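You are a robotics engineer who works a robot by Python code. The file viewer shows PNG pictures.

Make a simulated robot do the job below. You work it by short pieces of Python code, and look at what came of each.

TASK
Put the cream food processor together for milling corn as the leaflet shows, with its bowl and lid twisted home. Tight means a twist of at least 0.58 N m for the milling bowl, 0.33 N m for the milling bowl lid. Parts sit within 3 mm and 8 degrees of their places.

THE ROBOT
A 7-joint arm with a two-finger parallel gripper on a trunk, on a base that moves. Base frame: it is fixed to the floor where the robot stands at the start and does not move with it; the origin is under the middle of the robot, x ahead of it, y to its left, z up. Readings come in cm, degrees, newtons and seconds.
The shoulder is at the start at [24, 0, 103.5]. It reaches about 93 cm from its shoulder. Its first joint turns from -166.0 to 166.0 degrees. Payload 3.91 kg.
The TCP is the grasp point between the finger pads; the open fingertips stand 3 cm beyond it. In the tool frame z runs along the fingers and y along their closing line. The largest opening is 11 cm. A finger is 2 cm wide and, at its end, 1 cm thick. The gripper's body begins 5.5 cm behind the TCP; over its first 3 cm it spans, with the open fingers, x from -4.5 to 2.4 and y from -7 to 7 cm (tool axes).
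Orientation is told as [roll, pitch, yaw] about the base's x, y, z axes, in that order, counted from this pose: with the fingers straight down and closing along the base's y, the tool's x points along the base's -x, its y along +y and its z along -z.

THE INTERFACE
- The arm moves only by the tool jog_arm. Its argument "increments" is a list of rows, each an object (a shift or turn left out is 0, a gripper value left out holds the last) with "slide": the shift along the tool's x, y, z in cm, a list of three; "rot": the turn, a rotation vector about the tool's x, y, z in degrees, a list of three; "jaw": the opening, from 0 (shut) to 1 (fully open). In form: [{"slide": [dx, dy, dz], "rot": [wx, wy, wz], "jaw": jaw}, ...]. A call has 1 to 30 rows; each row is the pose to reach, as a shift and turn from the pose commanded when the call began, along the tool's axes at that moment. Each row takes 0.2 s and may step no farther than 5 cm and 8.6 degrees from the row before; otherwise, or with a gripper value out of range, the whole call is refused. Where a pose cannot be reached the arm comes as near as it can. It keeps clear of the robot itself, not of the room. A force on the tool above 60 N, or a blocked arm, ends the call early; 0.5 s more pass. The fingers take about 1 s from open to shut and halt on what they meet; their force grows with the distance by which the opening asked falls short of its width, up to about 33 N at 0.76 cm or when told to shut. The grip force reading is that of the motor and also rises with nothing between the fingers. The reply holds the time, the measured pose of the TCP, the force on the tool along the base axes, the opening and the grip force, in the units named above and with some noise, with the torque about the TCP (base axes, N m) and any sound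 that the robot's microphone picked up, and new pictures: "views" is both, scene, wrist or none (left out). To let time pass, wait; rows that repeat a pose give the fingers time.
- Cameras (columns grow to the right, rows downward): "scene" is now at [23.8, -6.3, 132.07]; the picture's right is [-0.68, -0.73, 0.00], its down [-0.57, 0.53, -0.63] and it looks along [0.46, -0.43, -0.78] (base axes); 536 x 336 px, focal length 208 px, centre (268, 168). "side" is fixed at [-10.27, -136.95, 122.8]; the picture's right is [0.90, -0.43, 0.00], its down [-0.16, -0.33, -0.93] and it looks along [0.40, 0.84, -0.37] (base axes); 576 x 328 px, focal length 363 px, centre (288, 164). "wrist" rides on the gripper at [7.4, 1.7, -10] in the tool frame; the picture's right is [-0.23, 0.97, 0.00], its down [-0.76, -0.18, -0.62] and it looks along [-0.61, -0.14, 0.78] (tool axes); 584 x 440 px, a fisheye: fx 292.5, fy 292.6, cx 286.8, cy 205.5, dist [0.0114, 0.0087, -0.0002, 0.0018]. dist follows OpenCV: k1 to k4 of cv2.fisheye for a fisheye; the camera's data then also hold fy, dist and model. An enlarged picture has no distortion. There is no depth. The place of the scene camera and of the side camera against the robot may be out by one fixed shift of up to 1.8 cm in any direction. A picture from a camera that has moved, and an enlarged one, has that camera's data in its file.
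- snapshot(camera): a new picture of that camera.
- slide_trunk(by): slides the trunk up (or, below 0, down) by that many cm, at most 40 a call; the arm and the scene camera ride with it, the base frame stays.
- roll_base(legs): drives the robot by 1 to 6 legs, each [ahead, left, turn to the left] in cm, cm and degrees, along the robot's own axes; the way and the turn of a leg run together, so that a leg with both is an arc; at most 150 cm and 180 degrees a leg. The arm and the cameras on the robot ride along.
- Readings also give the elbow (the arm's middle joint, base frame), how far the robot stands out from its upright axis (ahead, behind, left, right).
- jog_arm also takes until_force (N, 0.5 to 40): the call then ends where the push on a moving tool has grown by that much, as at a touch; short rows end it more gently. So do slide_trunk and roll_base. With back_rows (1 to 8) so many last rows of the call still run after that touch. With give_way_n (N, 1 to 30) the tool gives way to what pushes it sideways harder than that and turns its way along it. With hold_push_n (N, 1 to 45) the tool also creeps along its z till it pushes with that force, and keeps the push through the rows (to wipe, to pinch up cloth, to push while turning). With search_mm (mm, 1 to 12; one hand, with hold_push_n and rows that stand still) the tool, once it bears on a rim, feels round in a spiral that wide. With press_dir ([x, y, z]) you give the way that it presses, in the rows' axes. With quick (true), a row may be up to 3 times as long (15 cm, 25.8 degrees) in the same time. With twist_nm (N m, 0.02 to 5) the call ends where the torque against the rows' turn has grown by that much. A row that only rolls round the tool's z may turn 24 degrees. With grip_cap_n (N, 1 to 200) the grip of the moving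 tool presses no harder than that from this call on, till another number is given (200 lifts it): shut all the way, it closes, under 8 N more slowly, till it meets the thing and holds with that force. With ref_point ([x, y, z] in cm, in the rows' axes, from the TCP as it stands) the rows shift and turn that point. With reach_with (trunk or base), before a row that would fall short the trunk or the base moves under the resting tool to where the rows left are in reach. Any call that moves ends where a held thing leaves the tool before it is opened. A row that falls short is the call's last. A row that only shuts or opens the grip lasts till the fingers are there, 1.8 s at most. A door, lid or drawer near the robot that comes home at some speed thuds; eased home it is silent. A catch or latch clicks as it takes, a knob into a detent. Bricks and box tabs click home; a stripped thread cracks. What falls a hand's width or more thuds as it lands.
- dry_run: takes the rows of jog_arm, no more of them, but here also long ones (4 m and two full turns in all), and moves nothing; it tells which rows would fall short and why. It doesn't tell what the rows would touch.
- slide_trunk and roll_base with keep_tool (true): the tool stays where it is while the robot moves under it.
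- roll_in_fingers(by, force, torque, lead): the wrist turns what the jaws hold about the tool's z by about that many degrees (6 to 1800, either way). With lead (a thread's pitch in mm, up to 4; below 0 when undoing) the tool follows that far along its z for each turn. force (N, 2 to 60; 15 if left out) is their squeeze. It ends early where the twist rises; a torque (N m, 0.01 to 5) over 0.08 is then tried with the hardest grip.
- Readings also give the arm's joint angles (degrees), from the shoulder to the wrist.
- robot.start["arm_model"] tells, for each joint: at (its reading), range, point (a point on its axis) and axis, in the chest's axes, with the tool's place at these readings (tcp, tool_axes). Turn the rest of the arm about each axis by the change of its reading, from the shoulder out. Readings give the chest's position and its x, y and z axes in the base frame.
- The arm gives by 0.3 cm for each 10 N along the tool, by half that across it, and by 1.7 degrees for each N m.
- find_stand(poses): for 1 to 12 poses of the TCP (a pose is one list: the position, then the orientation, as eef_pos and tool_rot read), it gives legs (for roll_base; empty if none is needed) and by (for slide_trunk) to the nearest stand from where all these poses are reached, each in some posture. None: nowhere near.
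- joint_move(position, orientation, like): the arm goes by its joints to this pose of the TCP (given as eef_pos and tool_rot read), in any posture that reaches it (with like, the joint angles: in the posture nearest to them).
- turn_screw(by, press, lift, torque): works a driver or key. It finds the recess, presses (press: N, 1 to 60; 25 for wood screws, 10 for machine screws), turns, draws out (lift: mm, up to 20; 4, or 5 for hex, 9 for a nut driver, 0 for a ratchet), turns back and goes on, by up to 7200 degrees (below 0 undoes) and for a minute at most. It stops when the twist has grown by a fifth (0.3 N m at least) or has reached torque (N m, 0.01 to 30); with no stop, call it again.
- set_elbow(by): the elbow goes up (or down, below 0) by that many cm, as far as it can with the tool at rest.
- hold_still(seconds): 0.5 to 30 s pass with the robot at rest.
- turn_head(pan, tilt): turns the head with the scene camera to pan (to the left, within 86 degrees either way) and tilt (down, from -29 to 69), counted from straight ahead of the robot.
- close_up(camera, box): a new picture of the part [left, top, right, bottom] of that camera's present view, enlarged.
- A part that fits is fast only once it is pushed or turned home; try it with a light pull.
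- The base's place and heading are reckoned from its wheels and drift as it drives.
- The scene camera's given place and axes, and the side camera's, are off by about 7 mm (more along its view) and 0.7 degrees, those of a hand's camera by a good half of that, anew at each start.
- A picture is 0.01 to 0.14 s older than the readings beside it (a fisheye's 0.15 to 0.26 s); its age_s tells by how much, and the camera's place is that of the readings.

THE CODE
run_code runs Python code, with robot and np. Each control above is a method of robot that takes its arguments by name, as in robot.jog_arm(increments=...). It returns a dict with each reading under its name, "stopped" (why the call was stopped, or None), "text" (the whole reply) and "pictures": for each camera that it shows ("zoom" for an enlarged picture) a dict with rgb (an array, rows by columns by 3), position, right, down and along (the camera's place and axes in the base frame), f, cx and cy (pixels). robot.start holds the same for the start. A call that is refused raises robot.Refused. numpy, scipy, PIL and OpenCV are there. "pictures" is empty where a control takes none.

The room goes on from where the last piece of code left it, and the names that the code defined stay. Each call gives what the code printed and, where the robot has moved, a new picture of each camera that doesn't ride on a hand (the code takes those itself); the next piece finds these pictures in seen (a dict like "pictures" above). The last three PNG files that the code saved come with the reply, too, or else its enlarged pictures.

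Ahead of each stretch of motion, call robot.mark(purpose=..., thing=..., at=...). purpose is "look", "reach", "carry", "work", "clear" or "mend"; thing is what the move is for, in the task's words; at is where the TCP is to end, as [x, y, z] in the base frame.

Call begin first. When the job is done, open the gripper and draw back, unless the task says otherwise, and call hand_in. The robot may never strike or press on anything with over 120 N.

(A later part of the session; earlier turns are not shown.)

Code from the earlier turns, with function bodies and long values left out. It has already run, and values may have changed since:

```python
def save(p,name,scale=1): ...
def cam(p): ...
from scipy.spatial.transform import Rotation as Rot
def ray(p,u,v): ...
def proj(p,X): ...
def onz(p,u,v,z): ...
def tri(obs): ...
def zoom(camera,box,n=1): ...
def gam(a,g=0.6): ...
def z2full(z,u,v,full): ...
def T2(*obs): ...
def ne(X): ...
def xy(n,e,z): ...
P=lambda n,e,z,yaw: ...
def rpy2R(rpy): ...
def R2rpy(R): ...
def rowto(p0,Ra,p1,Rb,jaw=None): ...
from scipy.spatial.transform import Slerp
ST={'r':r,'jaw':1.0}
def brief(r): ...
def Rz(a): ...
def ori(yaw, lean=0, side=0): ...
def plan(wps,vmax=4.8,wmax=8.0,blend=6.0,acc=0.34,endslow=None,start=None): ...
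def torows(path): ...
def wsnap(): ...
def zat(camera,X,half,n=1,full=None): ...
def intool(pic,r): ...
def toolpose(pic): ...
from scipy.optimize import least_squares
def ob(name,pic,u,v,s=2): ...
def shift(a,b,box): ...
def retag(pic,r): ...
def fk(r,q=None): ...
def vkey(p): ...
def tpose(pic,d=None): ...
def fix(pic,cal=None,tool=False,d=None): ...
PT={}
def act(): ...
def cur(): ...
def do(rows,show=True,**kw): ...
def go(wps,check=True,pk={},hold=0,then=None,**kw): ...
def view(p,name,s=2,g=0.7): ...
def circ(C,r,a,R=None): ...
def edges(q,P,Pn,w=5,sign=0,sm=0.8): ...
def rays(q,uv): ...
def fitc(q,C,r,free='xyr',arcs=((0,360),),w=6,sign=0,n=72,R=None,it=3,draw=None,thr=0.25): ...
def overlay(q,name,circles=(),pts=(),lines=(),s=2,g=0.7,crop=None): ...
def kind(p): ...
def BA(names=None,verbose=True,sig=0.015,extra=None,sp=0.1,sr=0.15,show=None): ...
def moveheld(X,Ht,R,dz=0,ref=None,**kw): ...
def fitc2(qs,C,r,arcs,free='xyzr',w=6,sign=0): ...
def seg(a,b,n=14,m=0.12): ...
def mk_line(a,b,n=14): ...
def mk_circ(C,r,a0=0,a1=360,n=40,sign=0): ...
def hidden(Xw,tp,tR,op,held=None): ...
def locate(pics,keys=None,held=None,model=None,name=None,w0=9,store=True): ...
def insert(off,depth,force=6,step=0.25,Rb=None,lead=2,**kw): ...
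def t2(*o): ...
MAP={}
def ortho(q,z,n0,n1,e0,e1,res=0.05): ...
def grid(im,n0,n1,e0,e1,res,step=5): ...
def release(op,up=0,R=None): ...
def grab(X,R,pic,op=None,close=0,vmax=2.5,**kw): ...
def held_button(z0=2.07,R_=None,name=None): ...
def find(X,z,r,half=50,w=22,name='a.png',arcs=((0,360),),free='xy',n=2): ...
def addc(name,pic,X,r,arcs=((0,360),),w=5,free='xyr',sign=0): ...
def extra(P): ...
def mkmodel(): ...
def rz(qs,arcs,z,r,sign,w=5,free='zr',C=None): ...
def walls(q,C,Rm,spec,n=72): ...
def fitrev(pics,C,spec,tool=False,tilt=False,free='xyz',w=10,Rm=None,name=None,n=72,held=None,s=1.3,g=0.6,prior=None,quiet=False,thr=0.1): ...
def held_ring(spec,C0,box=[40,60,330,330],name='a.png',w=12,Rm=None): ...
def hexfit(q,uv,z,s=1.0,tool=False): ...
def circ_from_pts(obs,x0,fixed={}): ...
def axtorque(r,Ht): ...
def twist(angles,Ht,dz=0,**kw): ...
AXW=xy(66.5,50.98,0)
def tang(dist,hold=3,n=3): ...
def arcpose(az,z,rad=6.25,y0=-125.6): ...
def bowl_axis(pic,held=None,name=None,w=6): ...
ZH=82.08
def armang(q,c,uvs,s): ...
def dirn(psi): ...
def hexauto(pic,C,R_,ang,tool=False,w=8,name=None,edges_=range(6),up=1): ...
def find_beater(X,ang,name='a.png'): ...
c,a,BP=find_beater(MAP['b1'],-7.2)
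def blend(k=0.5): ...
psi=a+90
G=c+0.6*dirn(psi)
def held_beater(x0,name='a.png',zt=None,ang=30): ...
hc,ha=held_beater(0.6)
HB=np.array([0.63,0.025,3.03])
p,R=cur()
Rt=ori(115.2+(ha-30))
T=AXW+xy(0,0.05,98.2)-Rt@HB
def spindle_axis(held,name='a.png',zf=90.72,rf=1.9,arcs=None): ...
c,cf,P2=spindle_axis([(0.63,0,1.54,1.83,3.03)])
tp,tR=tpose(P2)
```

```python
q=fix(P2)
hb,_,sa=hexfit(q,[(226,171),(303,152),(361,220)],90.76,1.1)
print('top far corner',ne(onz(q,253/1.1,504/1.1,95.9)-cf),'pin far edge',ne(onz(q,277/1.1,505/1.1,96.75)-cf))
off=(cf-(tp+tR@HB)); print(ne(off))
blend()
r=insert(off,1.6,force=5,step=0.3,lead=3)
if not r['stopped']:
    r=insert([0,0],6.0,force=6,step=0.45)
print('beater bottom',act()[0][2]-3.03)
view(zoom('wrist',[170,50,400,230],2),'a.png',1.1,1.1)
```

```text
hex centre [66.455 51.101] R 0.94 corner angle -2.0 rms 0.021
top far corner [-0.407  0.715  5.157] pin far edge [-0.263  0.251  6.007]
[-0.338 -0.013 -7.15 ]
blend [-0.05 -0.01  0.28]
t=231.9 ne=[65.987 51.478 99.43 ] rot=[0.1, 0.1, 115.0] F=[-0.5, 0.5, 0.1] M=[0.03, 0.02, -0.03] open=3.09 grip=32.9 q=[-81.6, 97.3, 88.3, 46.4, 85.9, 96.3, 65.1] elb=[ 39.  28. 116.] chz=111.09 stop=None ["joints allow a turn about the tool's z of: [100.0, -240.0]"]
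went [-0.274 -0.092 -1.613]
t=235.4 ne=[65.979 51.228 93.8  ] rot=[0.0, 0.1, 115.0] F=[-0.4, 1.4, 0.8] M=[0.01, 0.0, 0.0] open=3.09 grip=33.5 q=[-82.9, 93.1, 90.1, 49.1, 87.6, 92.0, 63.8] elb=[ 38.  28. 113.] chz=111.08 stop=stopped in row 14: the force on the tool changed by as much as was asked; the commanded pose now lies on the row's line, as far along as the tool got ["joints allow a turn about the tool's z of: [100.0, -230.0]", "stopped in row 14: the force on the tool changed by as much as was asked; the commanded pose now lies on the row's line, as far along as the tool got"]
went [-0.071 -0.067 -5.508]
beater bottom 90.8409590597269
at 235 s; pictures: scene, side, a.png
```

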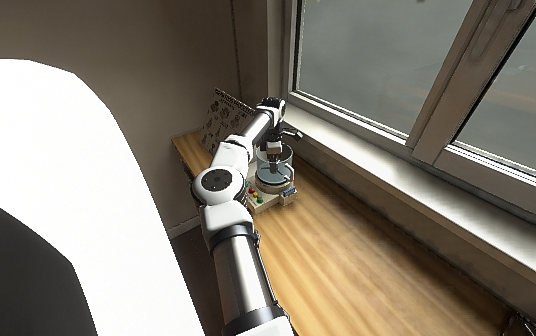

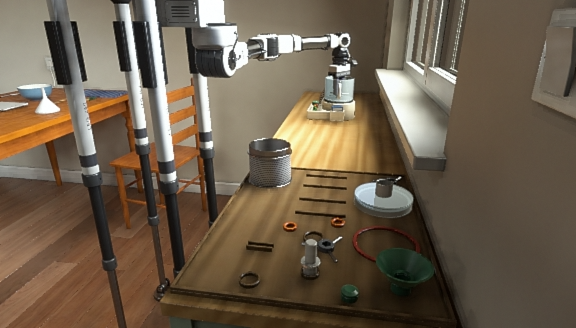

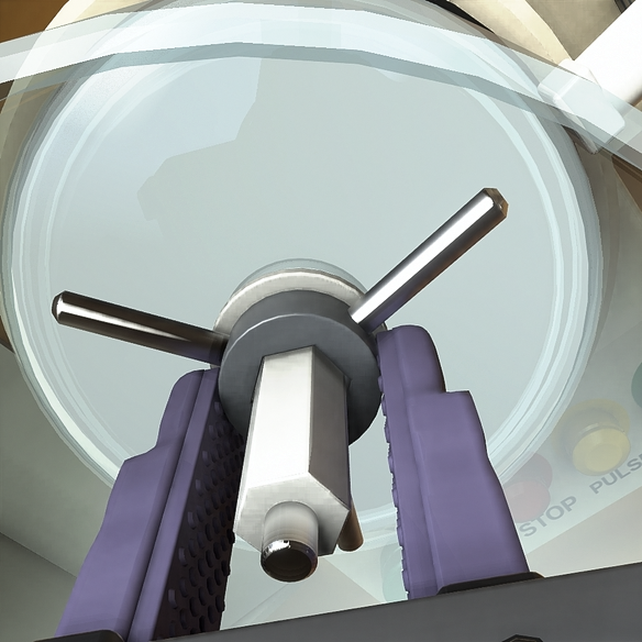

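```python
def leave_to(X,Rt,op,z=90,thing='',prev='',rel=4.0,zg=84,via=None):
    p,R=cur()
    robot.mark(purpose='clear',thing=prev,at=[p[0],p[1],104]); release(rel)
    blend(); p,R=cur()
    robot.mark(purpose='reach',thing=thing,at=[X[0],X[1],zg])
    Rm=Slerp([0,1],Rot.from_matrix(np.array([R,Rt])))([0.15,0.5]).as_matrix()
    up=np.array([p[0],p[1],max(106.0,p[2]+4)])
    return go([(up,R,None),(xy(63.5,32,up[2]-2),Rm[0],None),(xy(63,-7,101),Rm[1],op),(np.array([X[0],X[1],z+7])+(xy(0,4,0) if via is None else via),Rt,op),(np.array([X[0],X[1],z]),Rt,op)],pk=dict(vmax=4.95,acc=0.6,endslow=0.4,blend=4.5),hold=3)
leave_to(MAP['sp1'],ori(115),4.2,thing='first spacer',prev='first beater')
SP1=zat('wrist',MAP['sp1'],42,3)
SPC=[('o',1.45,-0.1,-0.65,0),('i',0.95,-0.1,-0.65,0)]
c,_=fitrev([SP1],[*MAP['sp1'][:2],81.63],SPC,w=18,free='xy',name='a.png',s=1.1)
```

```text
blend [-0.01  0.03  0.1 ]
t=241.9 ne=[ 61.019 -50.932  90.08 ] rot=[-0.1, 0.1, 115.2] F=[0.2, 0.5, -0.9] M=[0.0, 0.0, 0.01] open=4.19 grip=0.1 q=[8.8, 102.0, 101.5, 95.3, 79.0, 77.7, -71.8] elb=[ 65. -15. 118.] chz=110.95 stop=None ['mean force: [0.07, -0.65, -0.38]', "joints allow a turn about the tool's z of: [240.0, -110.0]"]
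fitrev [ 60.947 -51.154  81.63 ] tilt [0. 0.] sd [0.002 0.002] med 1.27 inl 50 141
at 242 s; pictures: scene, side, a.png
```

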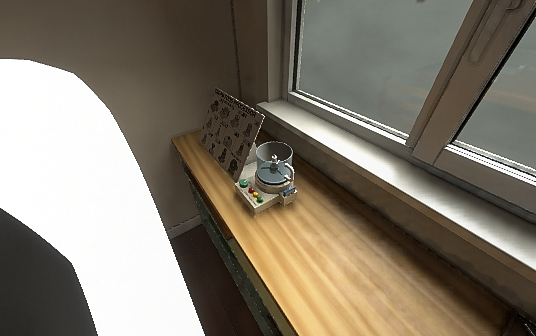

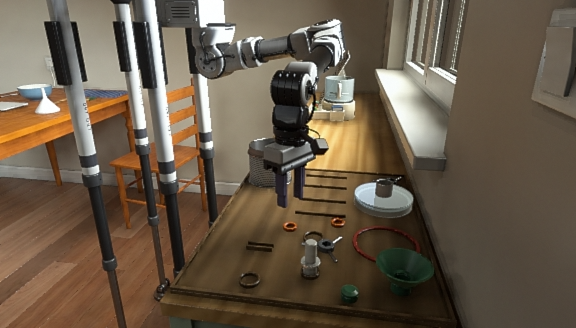

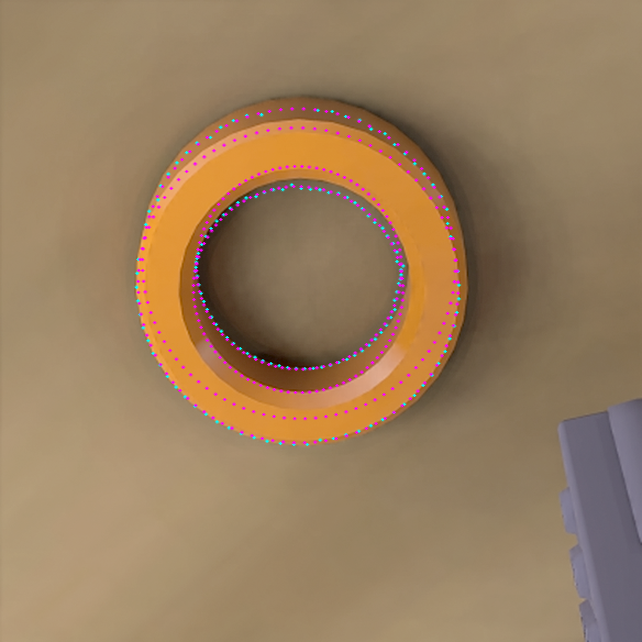

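```python
q=fix(SP1)
x=circ_from_pts([(SP1,1.1,[(135,288),(300,119),(300,445),(461,285),(185,402),(415,402),(188,165)])],[c[0],c[1],81.53,1.5],fixed={'z':81.53})
c2,r2,s=fitc(q,x[:3],x[3],'xyr',w=2.5,arcs=((0,360),)); print(ne(c2),r2,s)
SPC=[('o',1.5,-0.1,-0.68,0),('i',1.0,-0.12,-0.65,0)]
c,_=fitrev([SP1],[c2[0],c2[1],81.63],SPC,w=4,free='xy'); fitrev([SP1],c,SPC,w=3)
grab([c[0],c[1],84.1],ori(115),SP1,op=4.0)
def held_spacer(name='a.png'):
    zt=act()[0][2]-81.63
    H=zoom('wrist',[220,90,340,210],3)
    c,_=fitrev([H],[0,0,zt],SPC,tool=True,w=10,free='xy',name=name,s=1.0); c2,_=fitrev([H],c,SPC,tool=True,w=3); return (c+c2)/2
hc=held_spacer(); print(hc)
```

```text
[ 60.951 -51.163  81.53 ] 1.492 rms 0.016
[ 60.939 -51.193  81.53 ] 1.4969501476334157 (0.27, 68, 71)
fitrev [ 60.944 -51.198  81.63 ] tilt [0. 0.] sd [0.001 0.001] med 1.12 inl 72 144
fitrev [ 60.941 -51.194  81.616] tilt [0. 0.] sd [0.001 0.004 0.01 ] med 0.98 inl 72 144
t=243.8 ne=[ 61.068 -51.264  84.18 ] rot=[0.4, 0.0, 115.2] F=[0.9, 0.1, -0.1] M=[0.01, -0.02, 0.02] open=2.8 grip=32.9 q=[10.2, 97.2, 106.1, 93.7, 83.5, 73.2, -72.1] elb=[ 65. -16. 114.] chz=110.95 stop=None ["joints allow a turn about the tool's z of: [240.0, -100.0]"]
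fitrev [-0.075  0.018  2.526] tilt [0. 0.] sd [0.001 0.002] med 1.16 inl 51 113
fitrev [-0.127 -0.013  2.645] tilt [0. 0.] sd [0.006 0.003 0.012] med 0.59 inl 69 113
[-0.101  0.003  2.585]
at 244 s; pictures: scene, side, a.png
```

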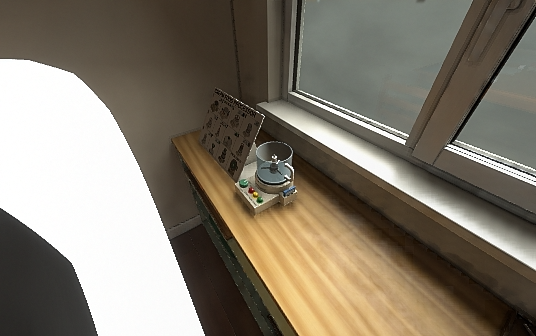

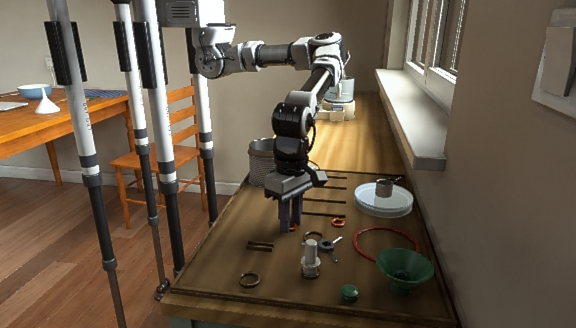

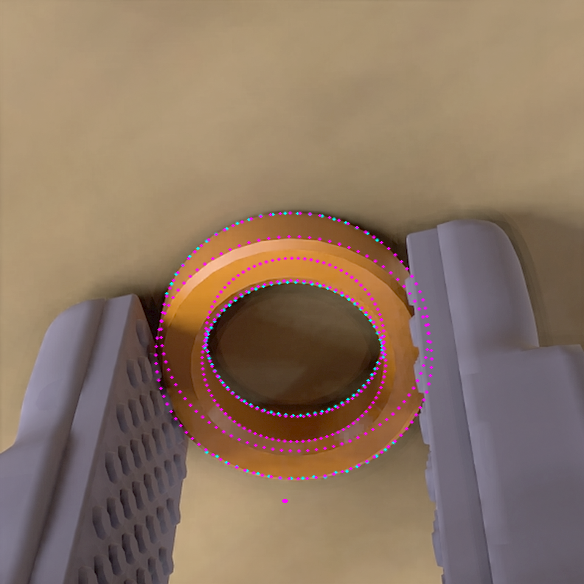

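```python
HB=np.array([-0.09,0.01,3.3])
def carry_to(Rt,HB,zb,thing,zend,lift=14,zc=103,pk=None):
    robot.mark(purpose='carry',thing=thing,at=list(AXW+[0,0,zend]))
    blend(); p,R=cur(); T=AXW+xy(0,0.05,zb)-Rt@HB
    Rm=Slerp([0,1],Rot.from_matrix(np.array([R,Rt])))([0.5]).as_matrix()[0]
    return go([(p+[0,0,lift],R,None),(xy(63,-7,zc),Rm,None),(T+[0,0,3.5],Rt,None),(T,Rt,None)],pk=pk or dict(vmax=4.95,blend=4,acc=0.5,endslow=0.25),hold=3)
carry_to(ori(115),HB,98.0,'first spacer',95.2)
c,cf,P2=spindle_axis([(-0.09,0,1.5,2.5,3.3)])
tp,tR=tpose(P2); print('held',ne(tp+tR@HB),R2rpy(tR))
```

```text
blend [-0.37  0.01 -0.22]
t=249.7 ne=[ 66.73   50.888 101.35 ] rot=[0.0, -0.1, 115.1] F=[0.1, -0.3, 0.5] M=[0.01, 0.0, -0.03] open=2.8 grip=33.0 q=[-80.2, 98.3, 87.0, 44.6, 86.4, 98.0, 65.2] elb=[ 40.  28. 116.] chz=111.15 stop=None ['mean force: [-0.07, 0.2, -0.08]', "joints allow a turn about the tool's z of: [100.0, -240.0]"]
fitrev [66.525 51.128 88.766] tilt [0. 0.] sd [0.004 0.004 0.009] med 0.23 inl 38 40
fitrev [66.531 51.123 90.936] tilt [0. 0.] sd [0.003 0.002] med 0.32 inl 24 29
held [66.635 51.143 98.094] [ -0.057  -0.173 115.019]
at 250 s; pictures: scene, side, a.png
```

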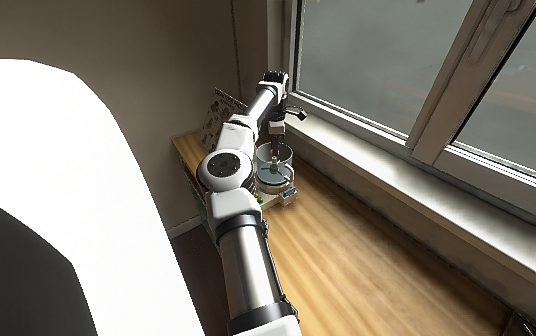

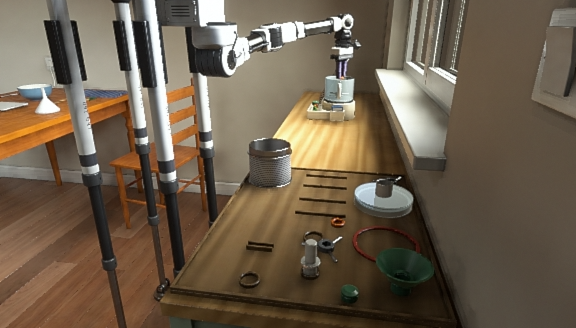

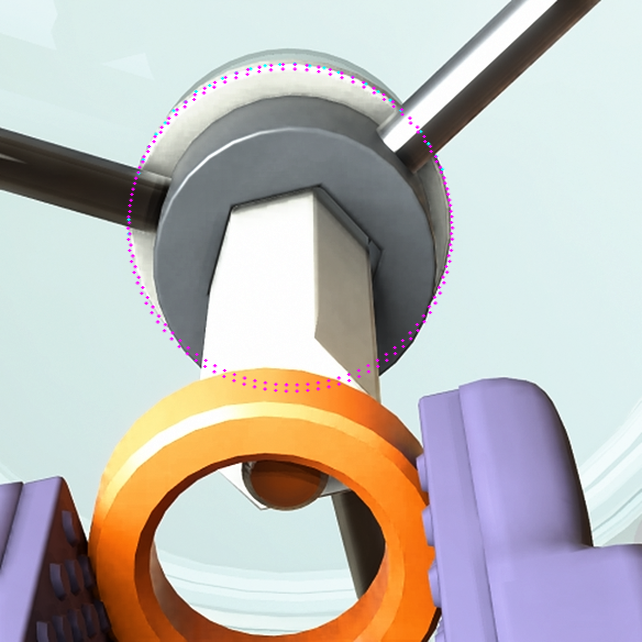

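```python
q=fix(P2); zt=95.89+c[2]-88.58
ht,_,sa=hexfit(q,[(263,510),(316,337),(350,488)][:2]+[(316,337)],zt,1.1) if False else (None,None,None)
A_=onz(q,263/1.1,510/1.1,zt); B_=onz(q,316/1.1,337/1.1,zt); print(ne(A_-cf),ne(B_-cf),'mid',ne((A_+B_)/2-cf),np.linalg.norm(A_-B_))
top=(A_+B_)/2
off=((top+cf)/2-(tp+tR@HB)); print(ne(off))
r=insert(off,7.0,force=9,step=0.4,lead=3)
print('spacer bottom',act()[0][2]-3.3)
view(zoom('wrist',[200,60,370,210],2),'a.png',1.0,1.1)
```

```text
[-0.427  0.703  5.14 ] [ 0.508 -0.873  5.14 ] mid [ 0.04  -0.085  5.14 ] 1.8327113682606657
[-0.084 -0.063 -4.588]
t=253.9 ne=[66.72  50.954 95.31 ] rot=[-0.1, 0.0, 115.1] F=[0.5, 0.6, 2.8] M=[-0.05, -0.02, -0.02] open=2.79 grip=33.7 q=[-82.0, 93.7, 88.9, 48.6, 88.0, 93.2, 63.4] elb=[ 39.  28. 114.] chz=111.14 stop=stopped in row 18: the force on the tool changed by as much as was asked; the commanded pose now lies on the row's line, as far along as the tool got ["joints allow a turn about the tool's z of: [100.0, -230.0]", "stopped in row 18: the force on the tool changed by as much as was asked; the commanded pose now lies on the row's line, as far along as the tool got"]
went [-0.075 -0.081 -6.07 ]
spacer bottom 91.96640074519998
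at 254 s; pictures: scene, side, a.png
```

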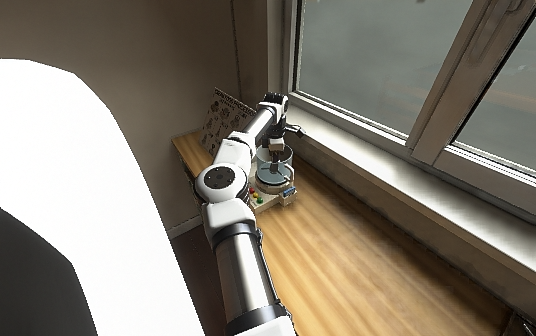

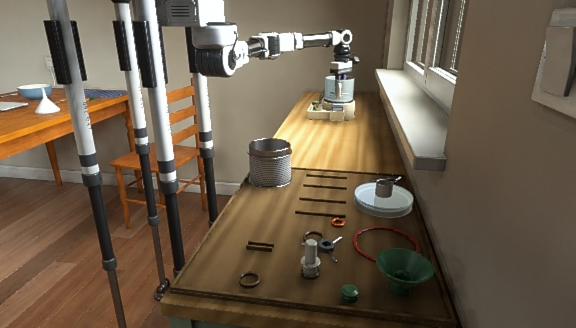

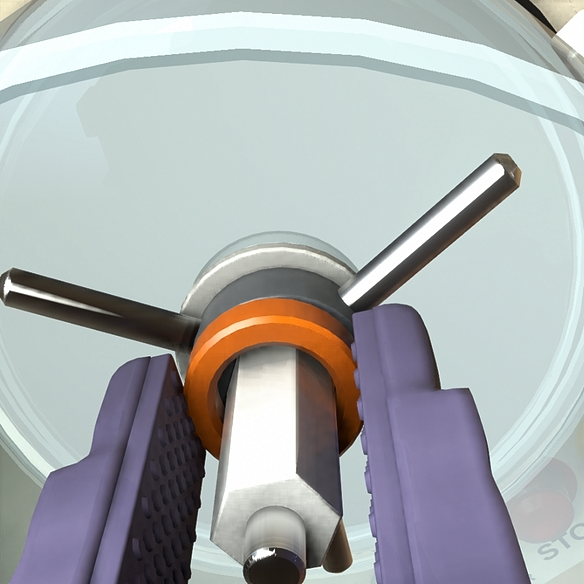

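```python
MAP['b2']=PT['hub2'].copy(); G=MAP['b2']+0.6*dirn(297)
leave_to(G,ori(82),4.3,thing='second beater',prev='first spacer',rel=3.9)
c,a,BP=find_beater(MAP['b2'],27)
```

```text
blend [ 0.08 -0.03 -0.03]
t=260.8 ne=[ 69.155 -57.723  90.18 ] rot=[-0.3, 0.2, 81.8] F=[-0.8, -0.8, 0.1] M=[0.0, 0.0, -0.02] open=4.33 grip=0.1 q=[20.0, 96.4, 100.7, 66.8, 80.2, 82.7, -22.2] elb=[ 63. -22. 115.] chz=111.21 stop=None ['mean force: [0.14, -0.6, -0.25]', "joints allow a turn about the tool's z of: [190.0, -150.0]"]
hub [ 69.348 -57.289  82.08 ] (2.64, 28, 70)
hexauto [ 69.335 -57.25   82.08 ] angle 26.7 R 1.001 med 0.48 inl 46 55
at 261 s; pictures: scene, side, a.png
```

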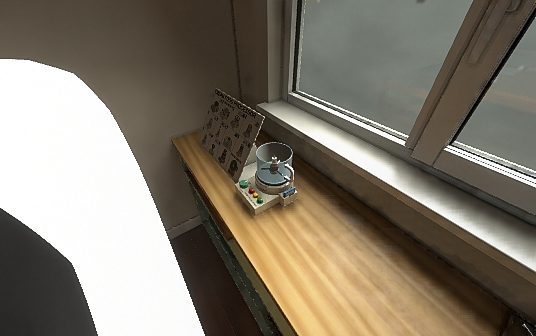

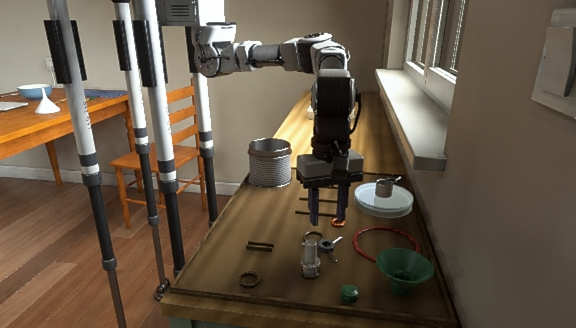

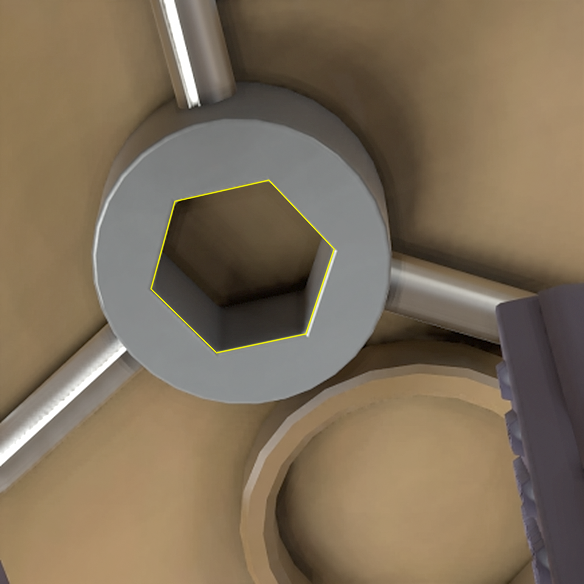

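```python
blend(); psi=a+270
G=c+0.6*dirn(psi)
grab([G[0],G[1],84.15],ori(psi-215),BP,op=4.1)
hc,ha=held_beater(-0.6)
```

```text
blend [0.34 0.19 0.24]
t=263.3 ne=[ 69.638 -57.715  84.04 ] rot=[0.0, -0.3, 81.8] F=[0.3, -0.5, -0.2] M=[-0.01, 0.0, -0.01] open=3.09 grip=33.0 q=[21.3, 91.3, 103.5, 63.8, 82.6, 78.8, -20.9] elb=[ 63. -23. 111.] chz=111.21 stop=None ["joints allow a turn about the tool's z of: [190.0, -150.0]"]
hub [-0.579  0.018  1.937] (0.5, 21, 34) size (array([-0.494,  0.057,  1.817]), np.float64(1.54), (0.51, 28, 35))
hexauto [-0.57   0.034  1.937] angle 30.0 R 0.991 med 0.5 inl 45 55
at 263 s; pictures: scene, side, a.png
```

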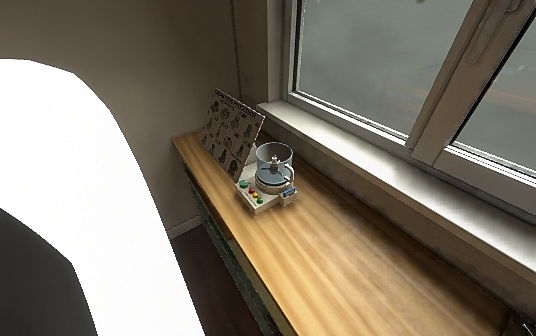

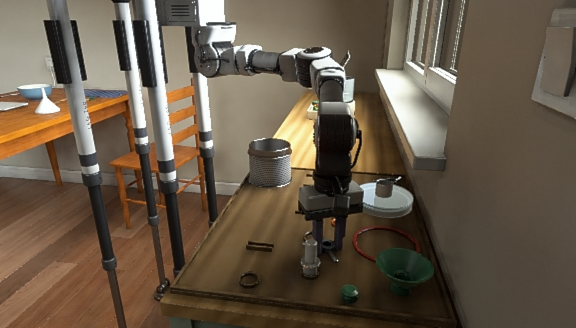

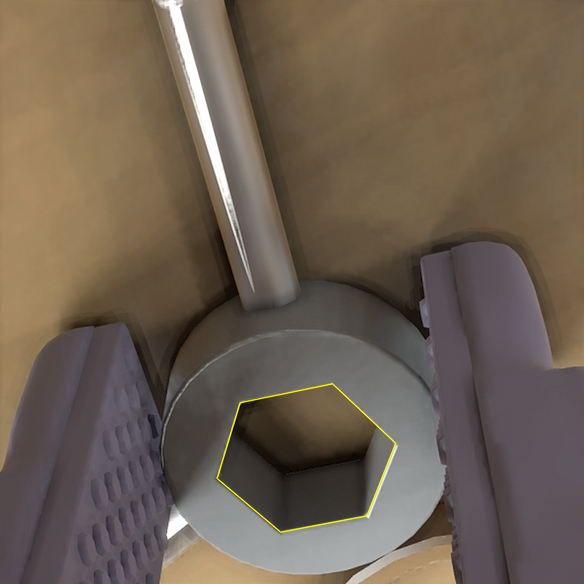

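```python
HB=np.array([-0.55,0.03,3.1])
carry_to(ori(55),HB,98.2,'second beater',95.8)
c,cf,P2=spindle_axis([(-0.55,0,1.54,1.9,3.1)])
tp,tR=tpose(P2); print('held',ne(tp+tR@HB),R2rpy(tR))
```

```text
blend [-0.02 -0.37 -0.14]
rows 31
t=267.0 ne=[ 63.758   3.125 103.07 ] rot=[0.0, 0.1, 66.1] F=[0.1, -0.4, -0.8] M=[0.02, -0.01, -0.01] open=3.09 grip=32.7 q=[-83.1, 100.0, 72.7, 129.2, 71.2, 96.7, 30.2] elb=[ 37.  28. 119.] chz=110.96 stop=None ["joints allow a turn about the tool's z of: [140.0, -90.0]"]
t=270.1 ne=[ 66.336  50.526 101.03 ] rot=[-0.3, 0.2, 55.0] F=[0.2, -0.7, -0.5] M=[0.01, -0.02, -0.01] open=3.09 grip=32.5 q=[-81.8, 97.9, 86.3, 47.8, 86.2, 98.1, 123.5] elb=[ 39.  28. 117.] chz=111.19 stop=None ['mean force: [0.19, -0.04, -0.45]', "joints allow a turn about the tool's z of: [40.0, -290.0]"]
fitrev [66.412 51.125 88.629] tilt [0. 0.] sd [0.01  0.006 0.011] med 0.44 inl 30 38
fitrev [66.392 51.138 90.799] tilt [0. 0.] sd [0.004 0.004] med 1.05 inl 14 28
held [66.317 51.029 98.041] [-0.133  0.237 55.098]
at 270 s; pictures: scene, side, a.png
```

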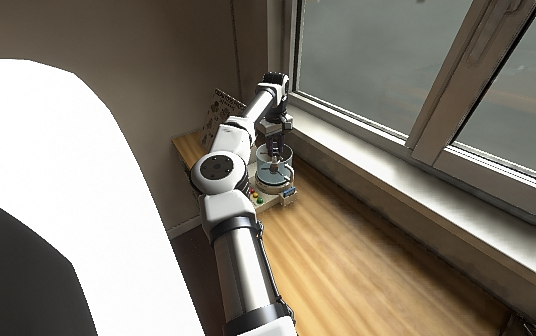

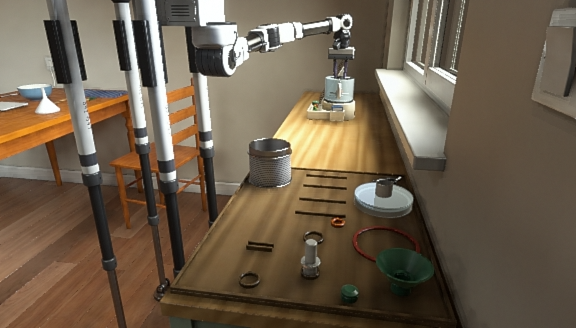

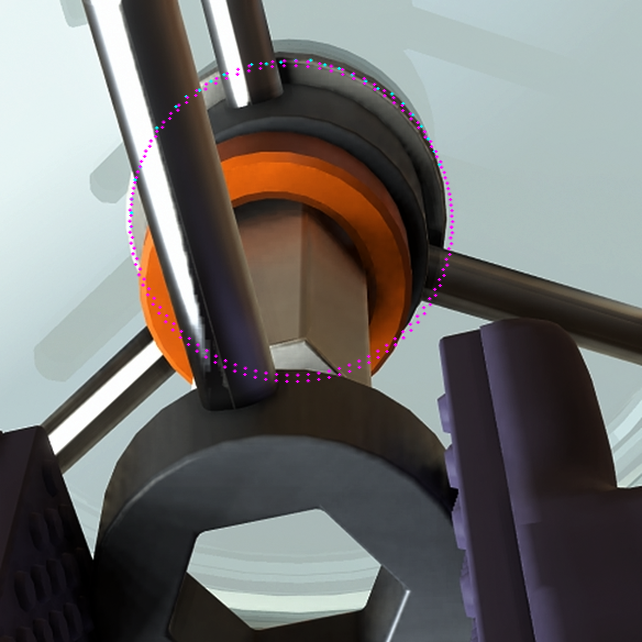

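```python
q=fix(P2); zt=95.89+c[2]-88.58
top=onz(q,303/1.1,340/1.1,zt)-0.915*dirn(239.5); print(ne(top),ne(c))
ax=(top+c)/2 if np.linalg.norm((top-c)[:2])<0.2 else c
off=ax-(tp+tR@HB); print(ne(off))
blend()
r=insert(off,6.2,force=9,step=0.4,lead=3)
print('beater bottom',act()[0][2]-3.1)
view(zoom('wrist',[200,60,370,210],2),'a.png',1.0,0.9)
```

```text
[66.467 51.026 95.939] [66.412 51.125 88.629]
[ 0.122  0.047 -5.757]
blend [ 0.19  0.27 -0.05]
t=273.9 ne=[66.563 50.551 95.98 ] rot=[-0.3, 0.1, 55.0] F=[0.9, -0.5, 2.6] M=[0.02, -0.05, 0.01] open=3.09 grip=32.8 q=[-82.7, 94.0, 88.1, 50.2, 87.9, 93.9, 122.4] elb=[ 38.  28. 114.] chz=111.18 stop=stopped in row 16: the force on the tool changed by as much as was asked; the commanded pose now lies on the row's line, as far along as the tool got ["joints allow a turn about the tool's z of: [50.0, -290.0]", "stopped in row 16: the force on the tool changed by as much as was asked; the commanded pose now lies on the row's line, as far along as the tool got"]
went [ 0.182  0.038 -5.155]
beater bottom 92.83507123218926
at 274 s; pictures: scene, side, a.png
```

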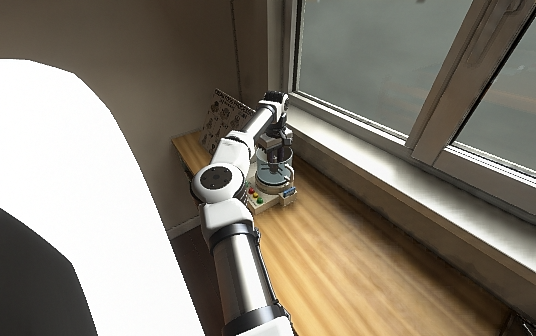

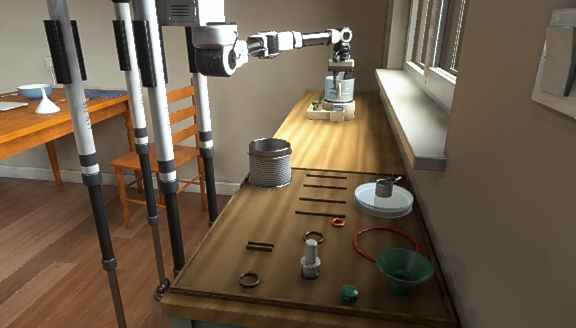

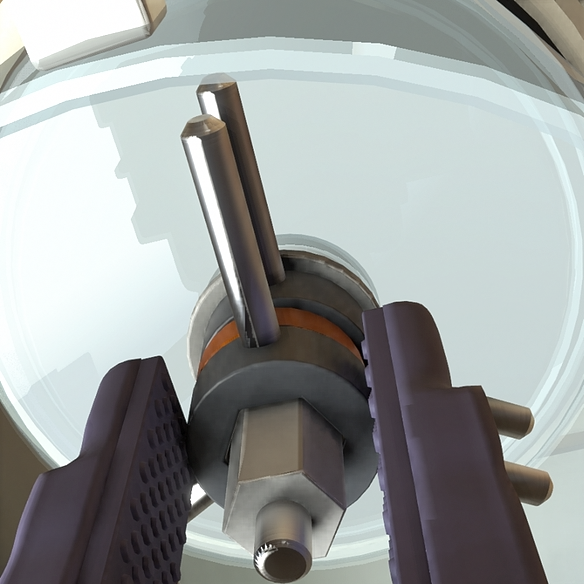

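```python
import inspect
print(SPC)
s=robot.snapshot(camera='scene')['pictures']['scene']; view(s,'a.png',2,1.0)
s=robot.snapshot(camera='side')['pictures']['side']; view(s,'b.png',2,1.0)
```

```text
[('o', 1.5, -0.1, -0.68, 0), ('i', 1.0, -0.12, -0.65, 0)]
at 274 s; pictures: a.png, b.png
```

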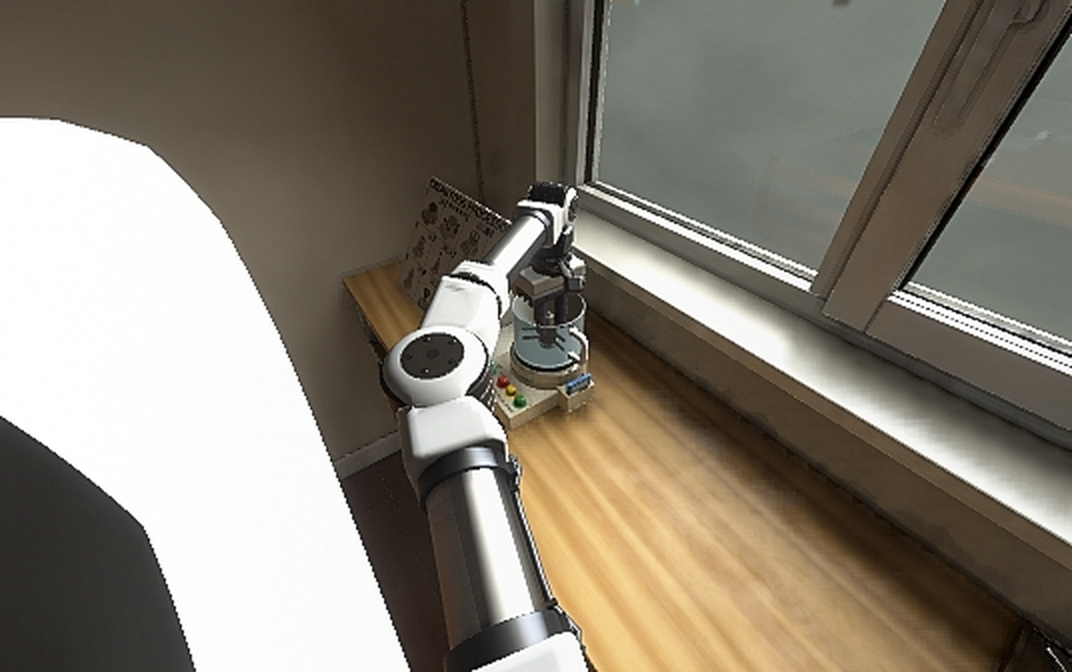

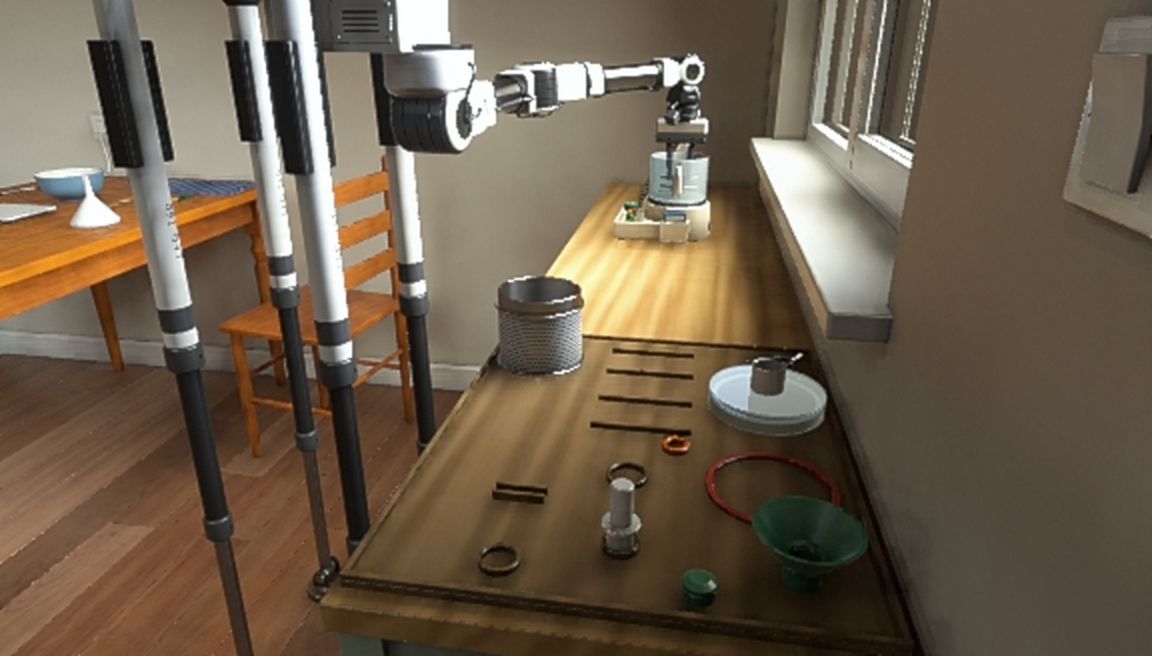

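```python
print(ST['r']['text'][:600])
r=leave_to(MAP['sp2'],ori(70),4.2,z=90,thing='second spacer',prev='second beater',rel=4.0,zg=84.1)
SP1=zat('wrist',MAP['sp2'],42,3)
c,_=fitrev([SP1],[MAP['sp2'][0],MAP['sp2'][1],81.63],SPC,w=18,free='xy',name='a.png')
c2,_=fitrev([SP1],c,SPC,w=4,free='xyz')
view(wsnap(),'b.png',1.6,0.7)
```

```text
time: 273.9
eef_pos: [83.52, 3.23, 95.98]
tool_rot: [-0.3, 0.1, 55.0]
ft_force: [0.9, -0.5, 2.6]
moment: [0.02, -0.05, 0.01]
opening: 3.09
grip_force: 32.8
joint angles: [-82.7, 94.0, 88.1, 50.2, 87.9, 93.9, 122.4]
elbow: [47.51, 1.49, 114.0]
joints allow a turn about the tool's z of: [50.0, -290.0]
trunk travel left (down, up): [-62.8, 5.4]
robot x, y, heading: [0.92, -9.38, -34.9]
stands out: [66.1, 34.0, 62.4, 34.0]
chest position: [12.65, -17.2, 111.18]
chest axes: [[0.8203, -0.572, 0.0003], [0.572, 0.8203, 0.0003], [-0.0004, 0.0, 1.0]]
head pan, tilt: [54.9, 39.9]
stopped in row 16: the f
blend [ 0.13 -0.01 -0.03]
t=280.2 ne=[ 70.811 -47.884  90.15 ] rot=[0.0, -0.2, 69.8] F=[-0.6, 0.0, 0.3] M=[-0.01, 0.02, -0.03] open=4.21 grip=0.1 q=[3.9, 100.2, 102.5, 85.3, 78.5, 78.8, -11.6] elb=[ 65. -13. 117.] chz=111.45 stop=None ['mean force: [0.01, -0.02, -0.18]', "joints allow a turn about the tool's z of: [180.0, -170.0]"]
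fitrev [ 70.933 -47.604  81.63 ] tilt [0. 0.] sd [0.002 0.002] med 1.38 inl 52 142
fitrev [ 70.93  -47.658  81.811] tilt [0. 0.] sd [0.003 0.004 0.013] med 0.73 inl 81 133
at 280 s; pictures: scene, side, a.png, b.png
```

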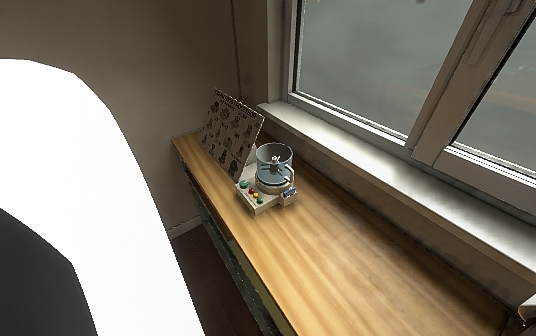

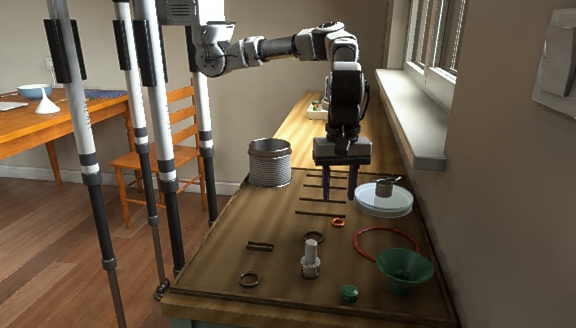

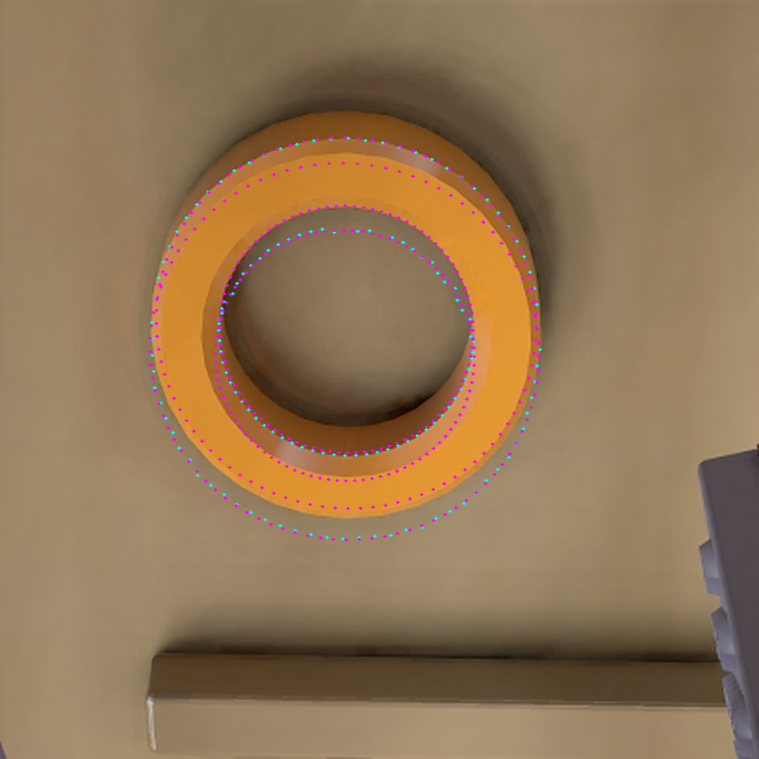

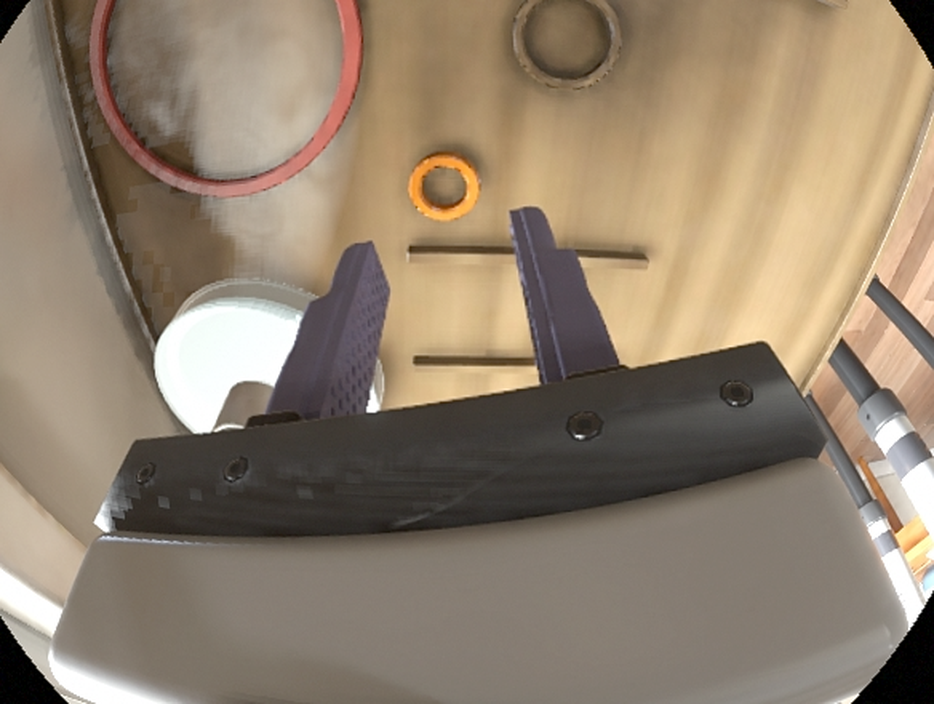

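```python
x0=onz(fix(SP1),347/ (759/ (SP1['rgb'].shape[1])),335/(759/SP1['rgb'].shape[1]),81.63) if False else None
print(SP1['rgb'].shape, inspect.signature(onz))
c,_=fitrev([SP1],c+xy(0.03,-0.2,0),SPC,w=6,free='xy',name='a.png')
c2,_=fitrev([SP1],c,SPC,w=4,free='xyz')
print(ne(tpose(SP1)[0]),ne(cur()[0]))
```

```text
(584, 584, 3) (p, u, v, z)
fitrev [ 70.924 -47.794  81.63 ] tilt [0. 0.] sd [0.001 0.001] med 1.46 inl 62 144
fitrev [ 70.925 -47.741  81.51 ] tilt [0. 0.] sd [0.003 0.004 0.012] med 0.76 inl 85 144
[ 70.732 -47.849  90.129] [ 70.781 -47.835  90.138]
at 280 s; pictures: a.png
```

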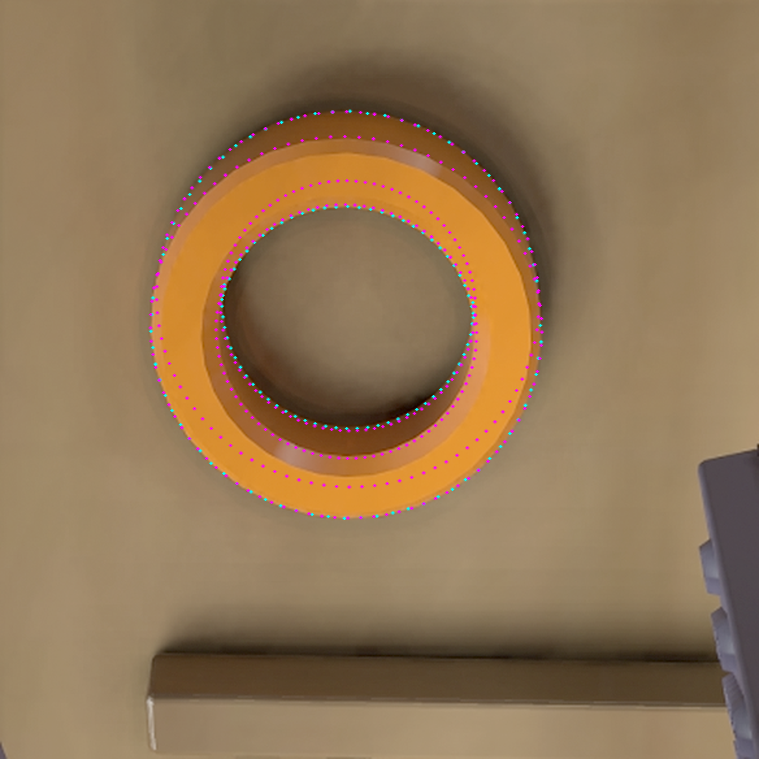

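```python
r=grab([c[0],c[1],84.1],ori(70),SP1,op=4.0)
hb=held_spacer()
print(hb)
```

```text
t=282.1 ne=[ 70.855 -47.633  83.9  ] rot=[0.1, -0.3, 69.8] F=[-0.3, 0.3, 0.6] M=[-0.03, -0.02, 0.02] open=2.86 grip=32.8 q=[4.9, 95.5, 106.5, 84.0, 82.4, 74.5, -11.8] elb=[ 66. -13. 114.] chz=111.45 stop=None ["joints allow a turn about the tool's z of: [180.0, -160.0]"]
fitrev [0.104 0.017 2.363] tilt [0. 0.] sd [0.001 0.003] med 1.05 inl 55 116
fitrev [ 0.049 -0.003  2.461] tilt [0. 0.] sd [0.008 0.003 0.015] med 1.04 inl 57 115
[0.076 0.007 2.412]
at 282 s; pictures: scene, side, a.png
```

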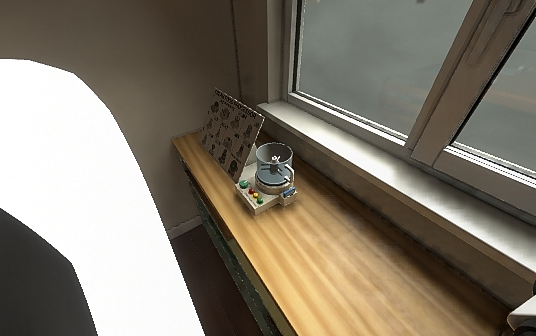

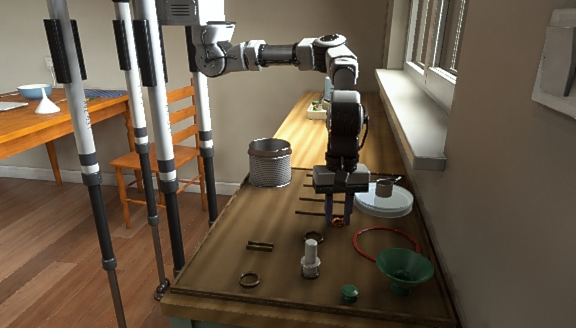

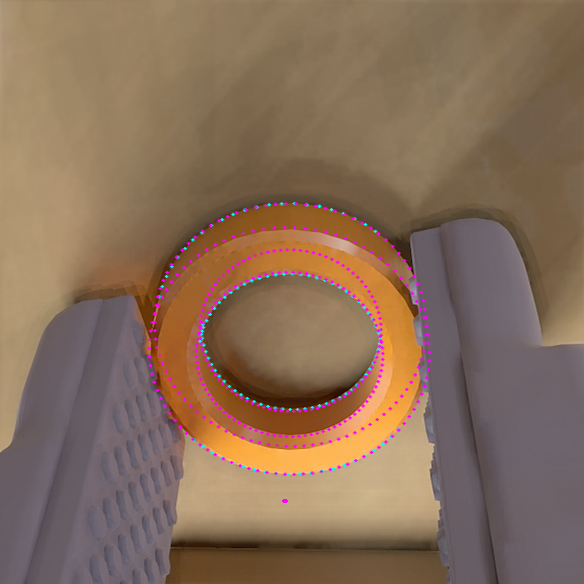

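```python
HB=np.array([hb[0],hb[1],hb[2]+0.75])
r=carry_to(ori(55),HB,98.0,'second spacer',zend=97.15)
c,cf,P2=spindle_axis(held=[(HB[0],HB[1],1.55,hb[2],HB[2])])
H=zoom('wrist',[220,90,340,210],3)
h2,_=fitrev([H],hb,SPC,tool=True,w=4,free='xy',name='b.png',s=1.0)
tp,tR=tpose(P2); print('held bottom',ne(tp+tR@HB),'flange',ne(cf),'bowl',ne(c))
```

```text
blend [-0.1  -0.29  0.15]
t=288.0 ne=[ 66.594  51.134 101.07 ] rot=[0.1, 0.1, 55.2] F=[-0.3, 0.1, 0.4] M=[0.02, 0.04, 0.02] open=2.86 grip=33.1 q=[-79.9, 97.5, 85.9, 44.0, 87.7, 98.5, 125.4] elb=[ 40.  28. 116.] chz=111.31 stop=None ['mean force: [0.36, 0.36, 0.03]', "joints allow a turn about the tool's z of: [40.0, -300.0]"]
fitrev [66.489 51.064 88.818] tilt [0. 0.] sd [0.008 0.005 0.008] med 0.27 inl 32 40
fitrev [66.524 51.059 90.988] tilt [0. 0.] sd [0.004 0.003] med 0.73 inl 18 29
fitrev [0.076 0.002 2.412] tilt [0. 0.] sd [0.002 0.002] med 1.16 inl 50 115
held bottom [66.629 51.044 98.032] flange [66.524 51.059 90.988] bowl [66.489 51.064 88.818]
at 288 s; pictures: scene, side, a.png, b.png
```

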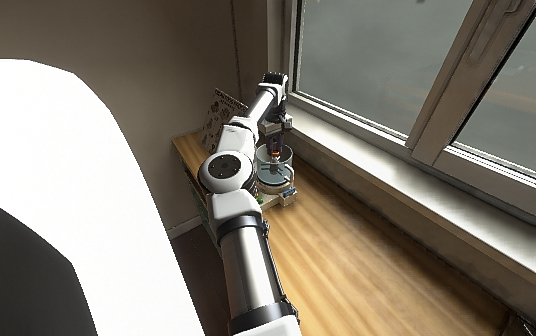

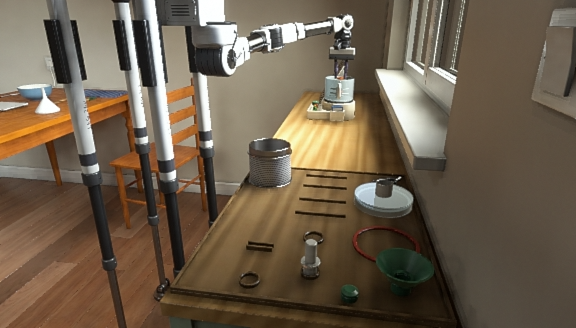

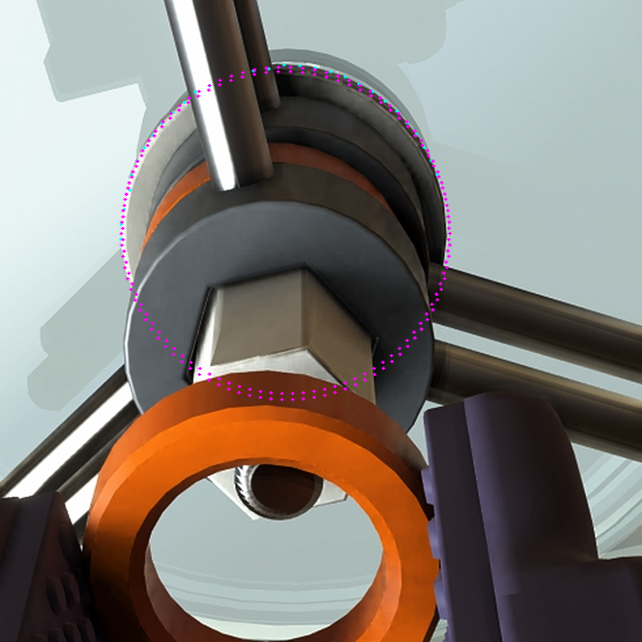

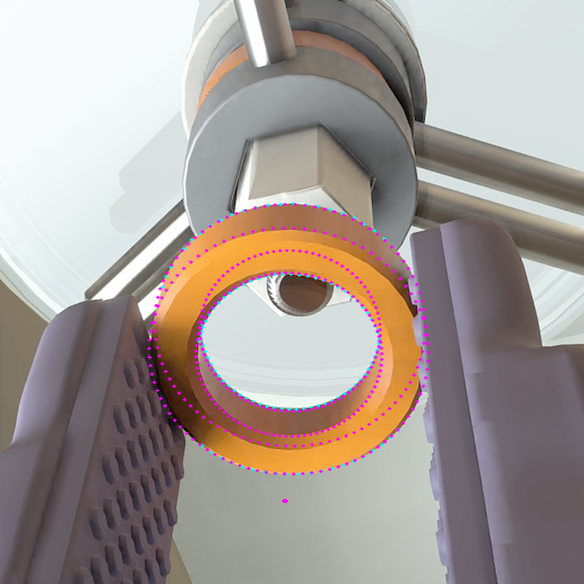

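```python
q=fix(P2); d=[]
ch,_,s=fitc(q,[cf[0],cf[1],94.2],1.54,'xyz',arcs=((235-110,235+110),),w=12,it=4,draw=d); print(ne(ch),s)
ch2,_,s=fitc(q,[cf[0],cf[1],94.1],1.54,'xy',arcs=((235-110,235+110),),w=12,it=4,draw=d); print(ne(ch2),s)
overlay(q,'a.png',d,s=1.1)
```

```text
[66.528 50.999 94.352] (0.7, 29, 42)
[66.569 51.075 94.1  ] (0.72, 24, 42)
at 288 s; pictures: a.png
```

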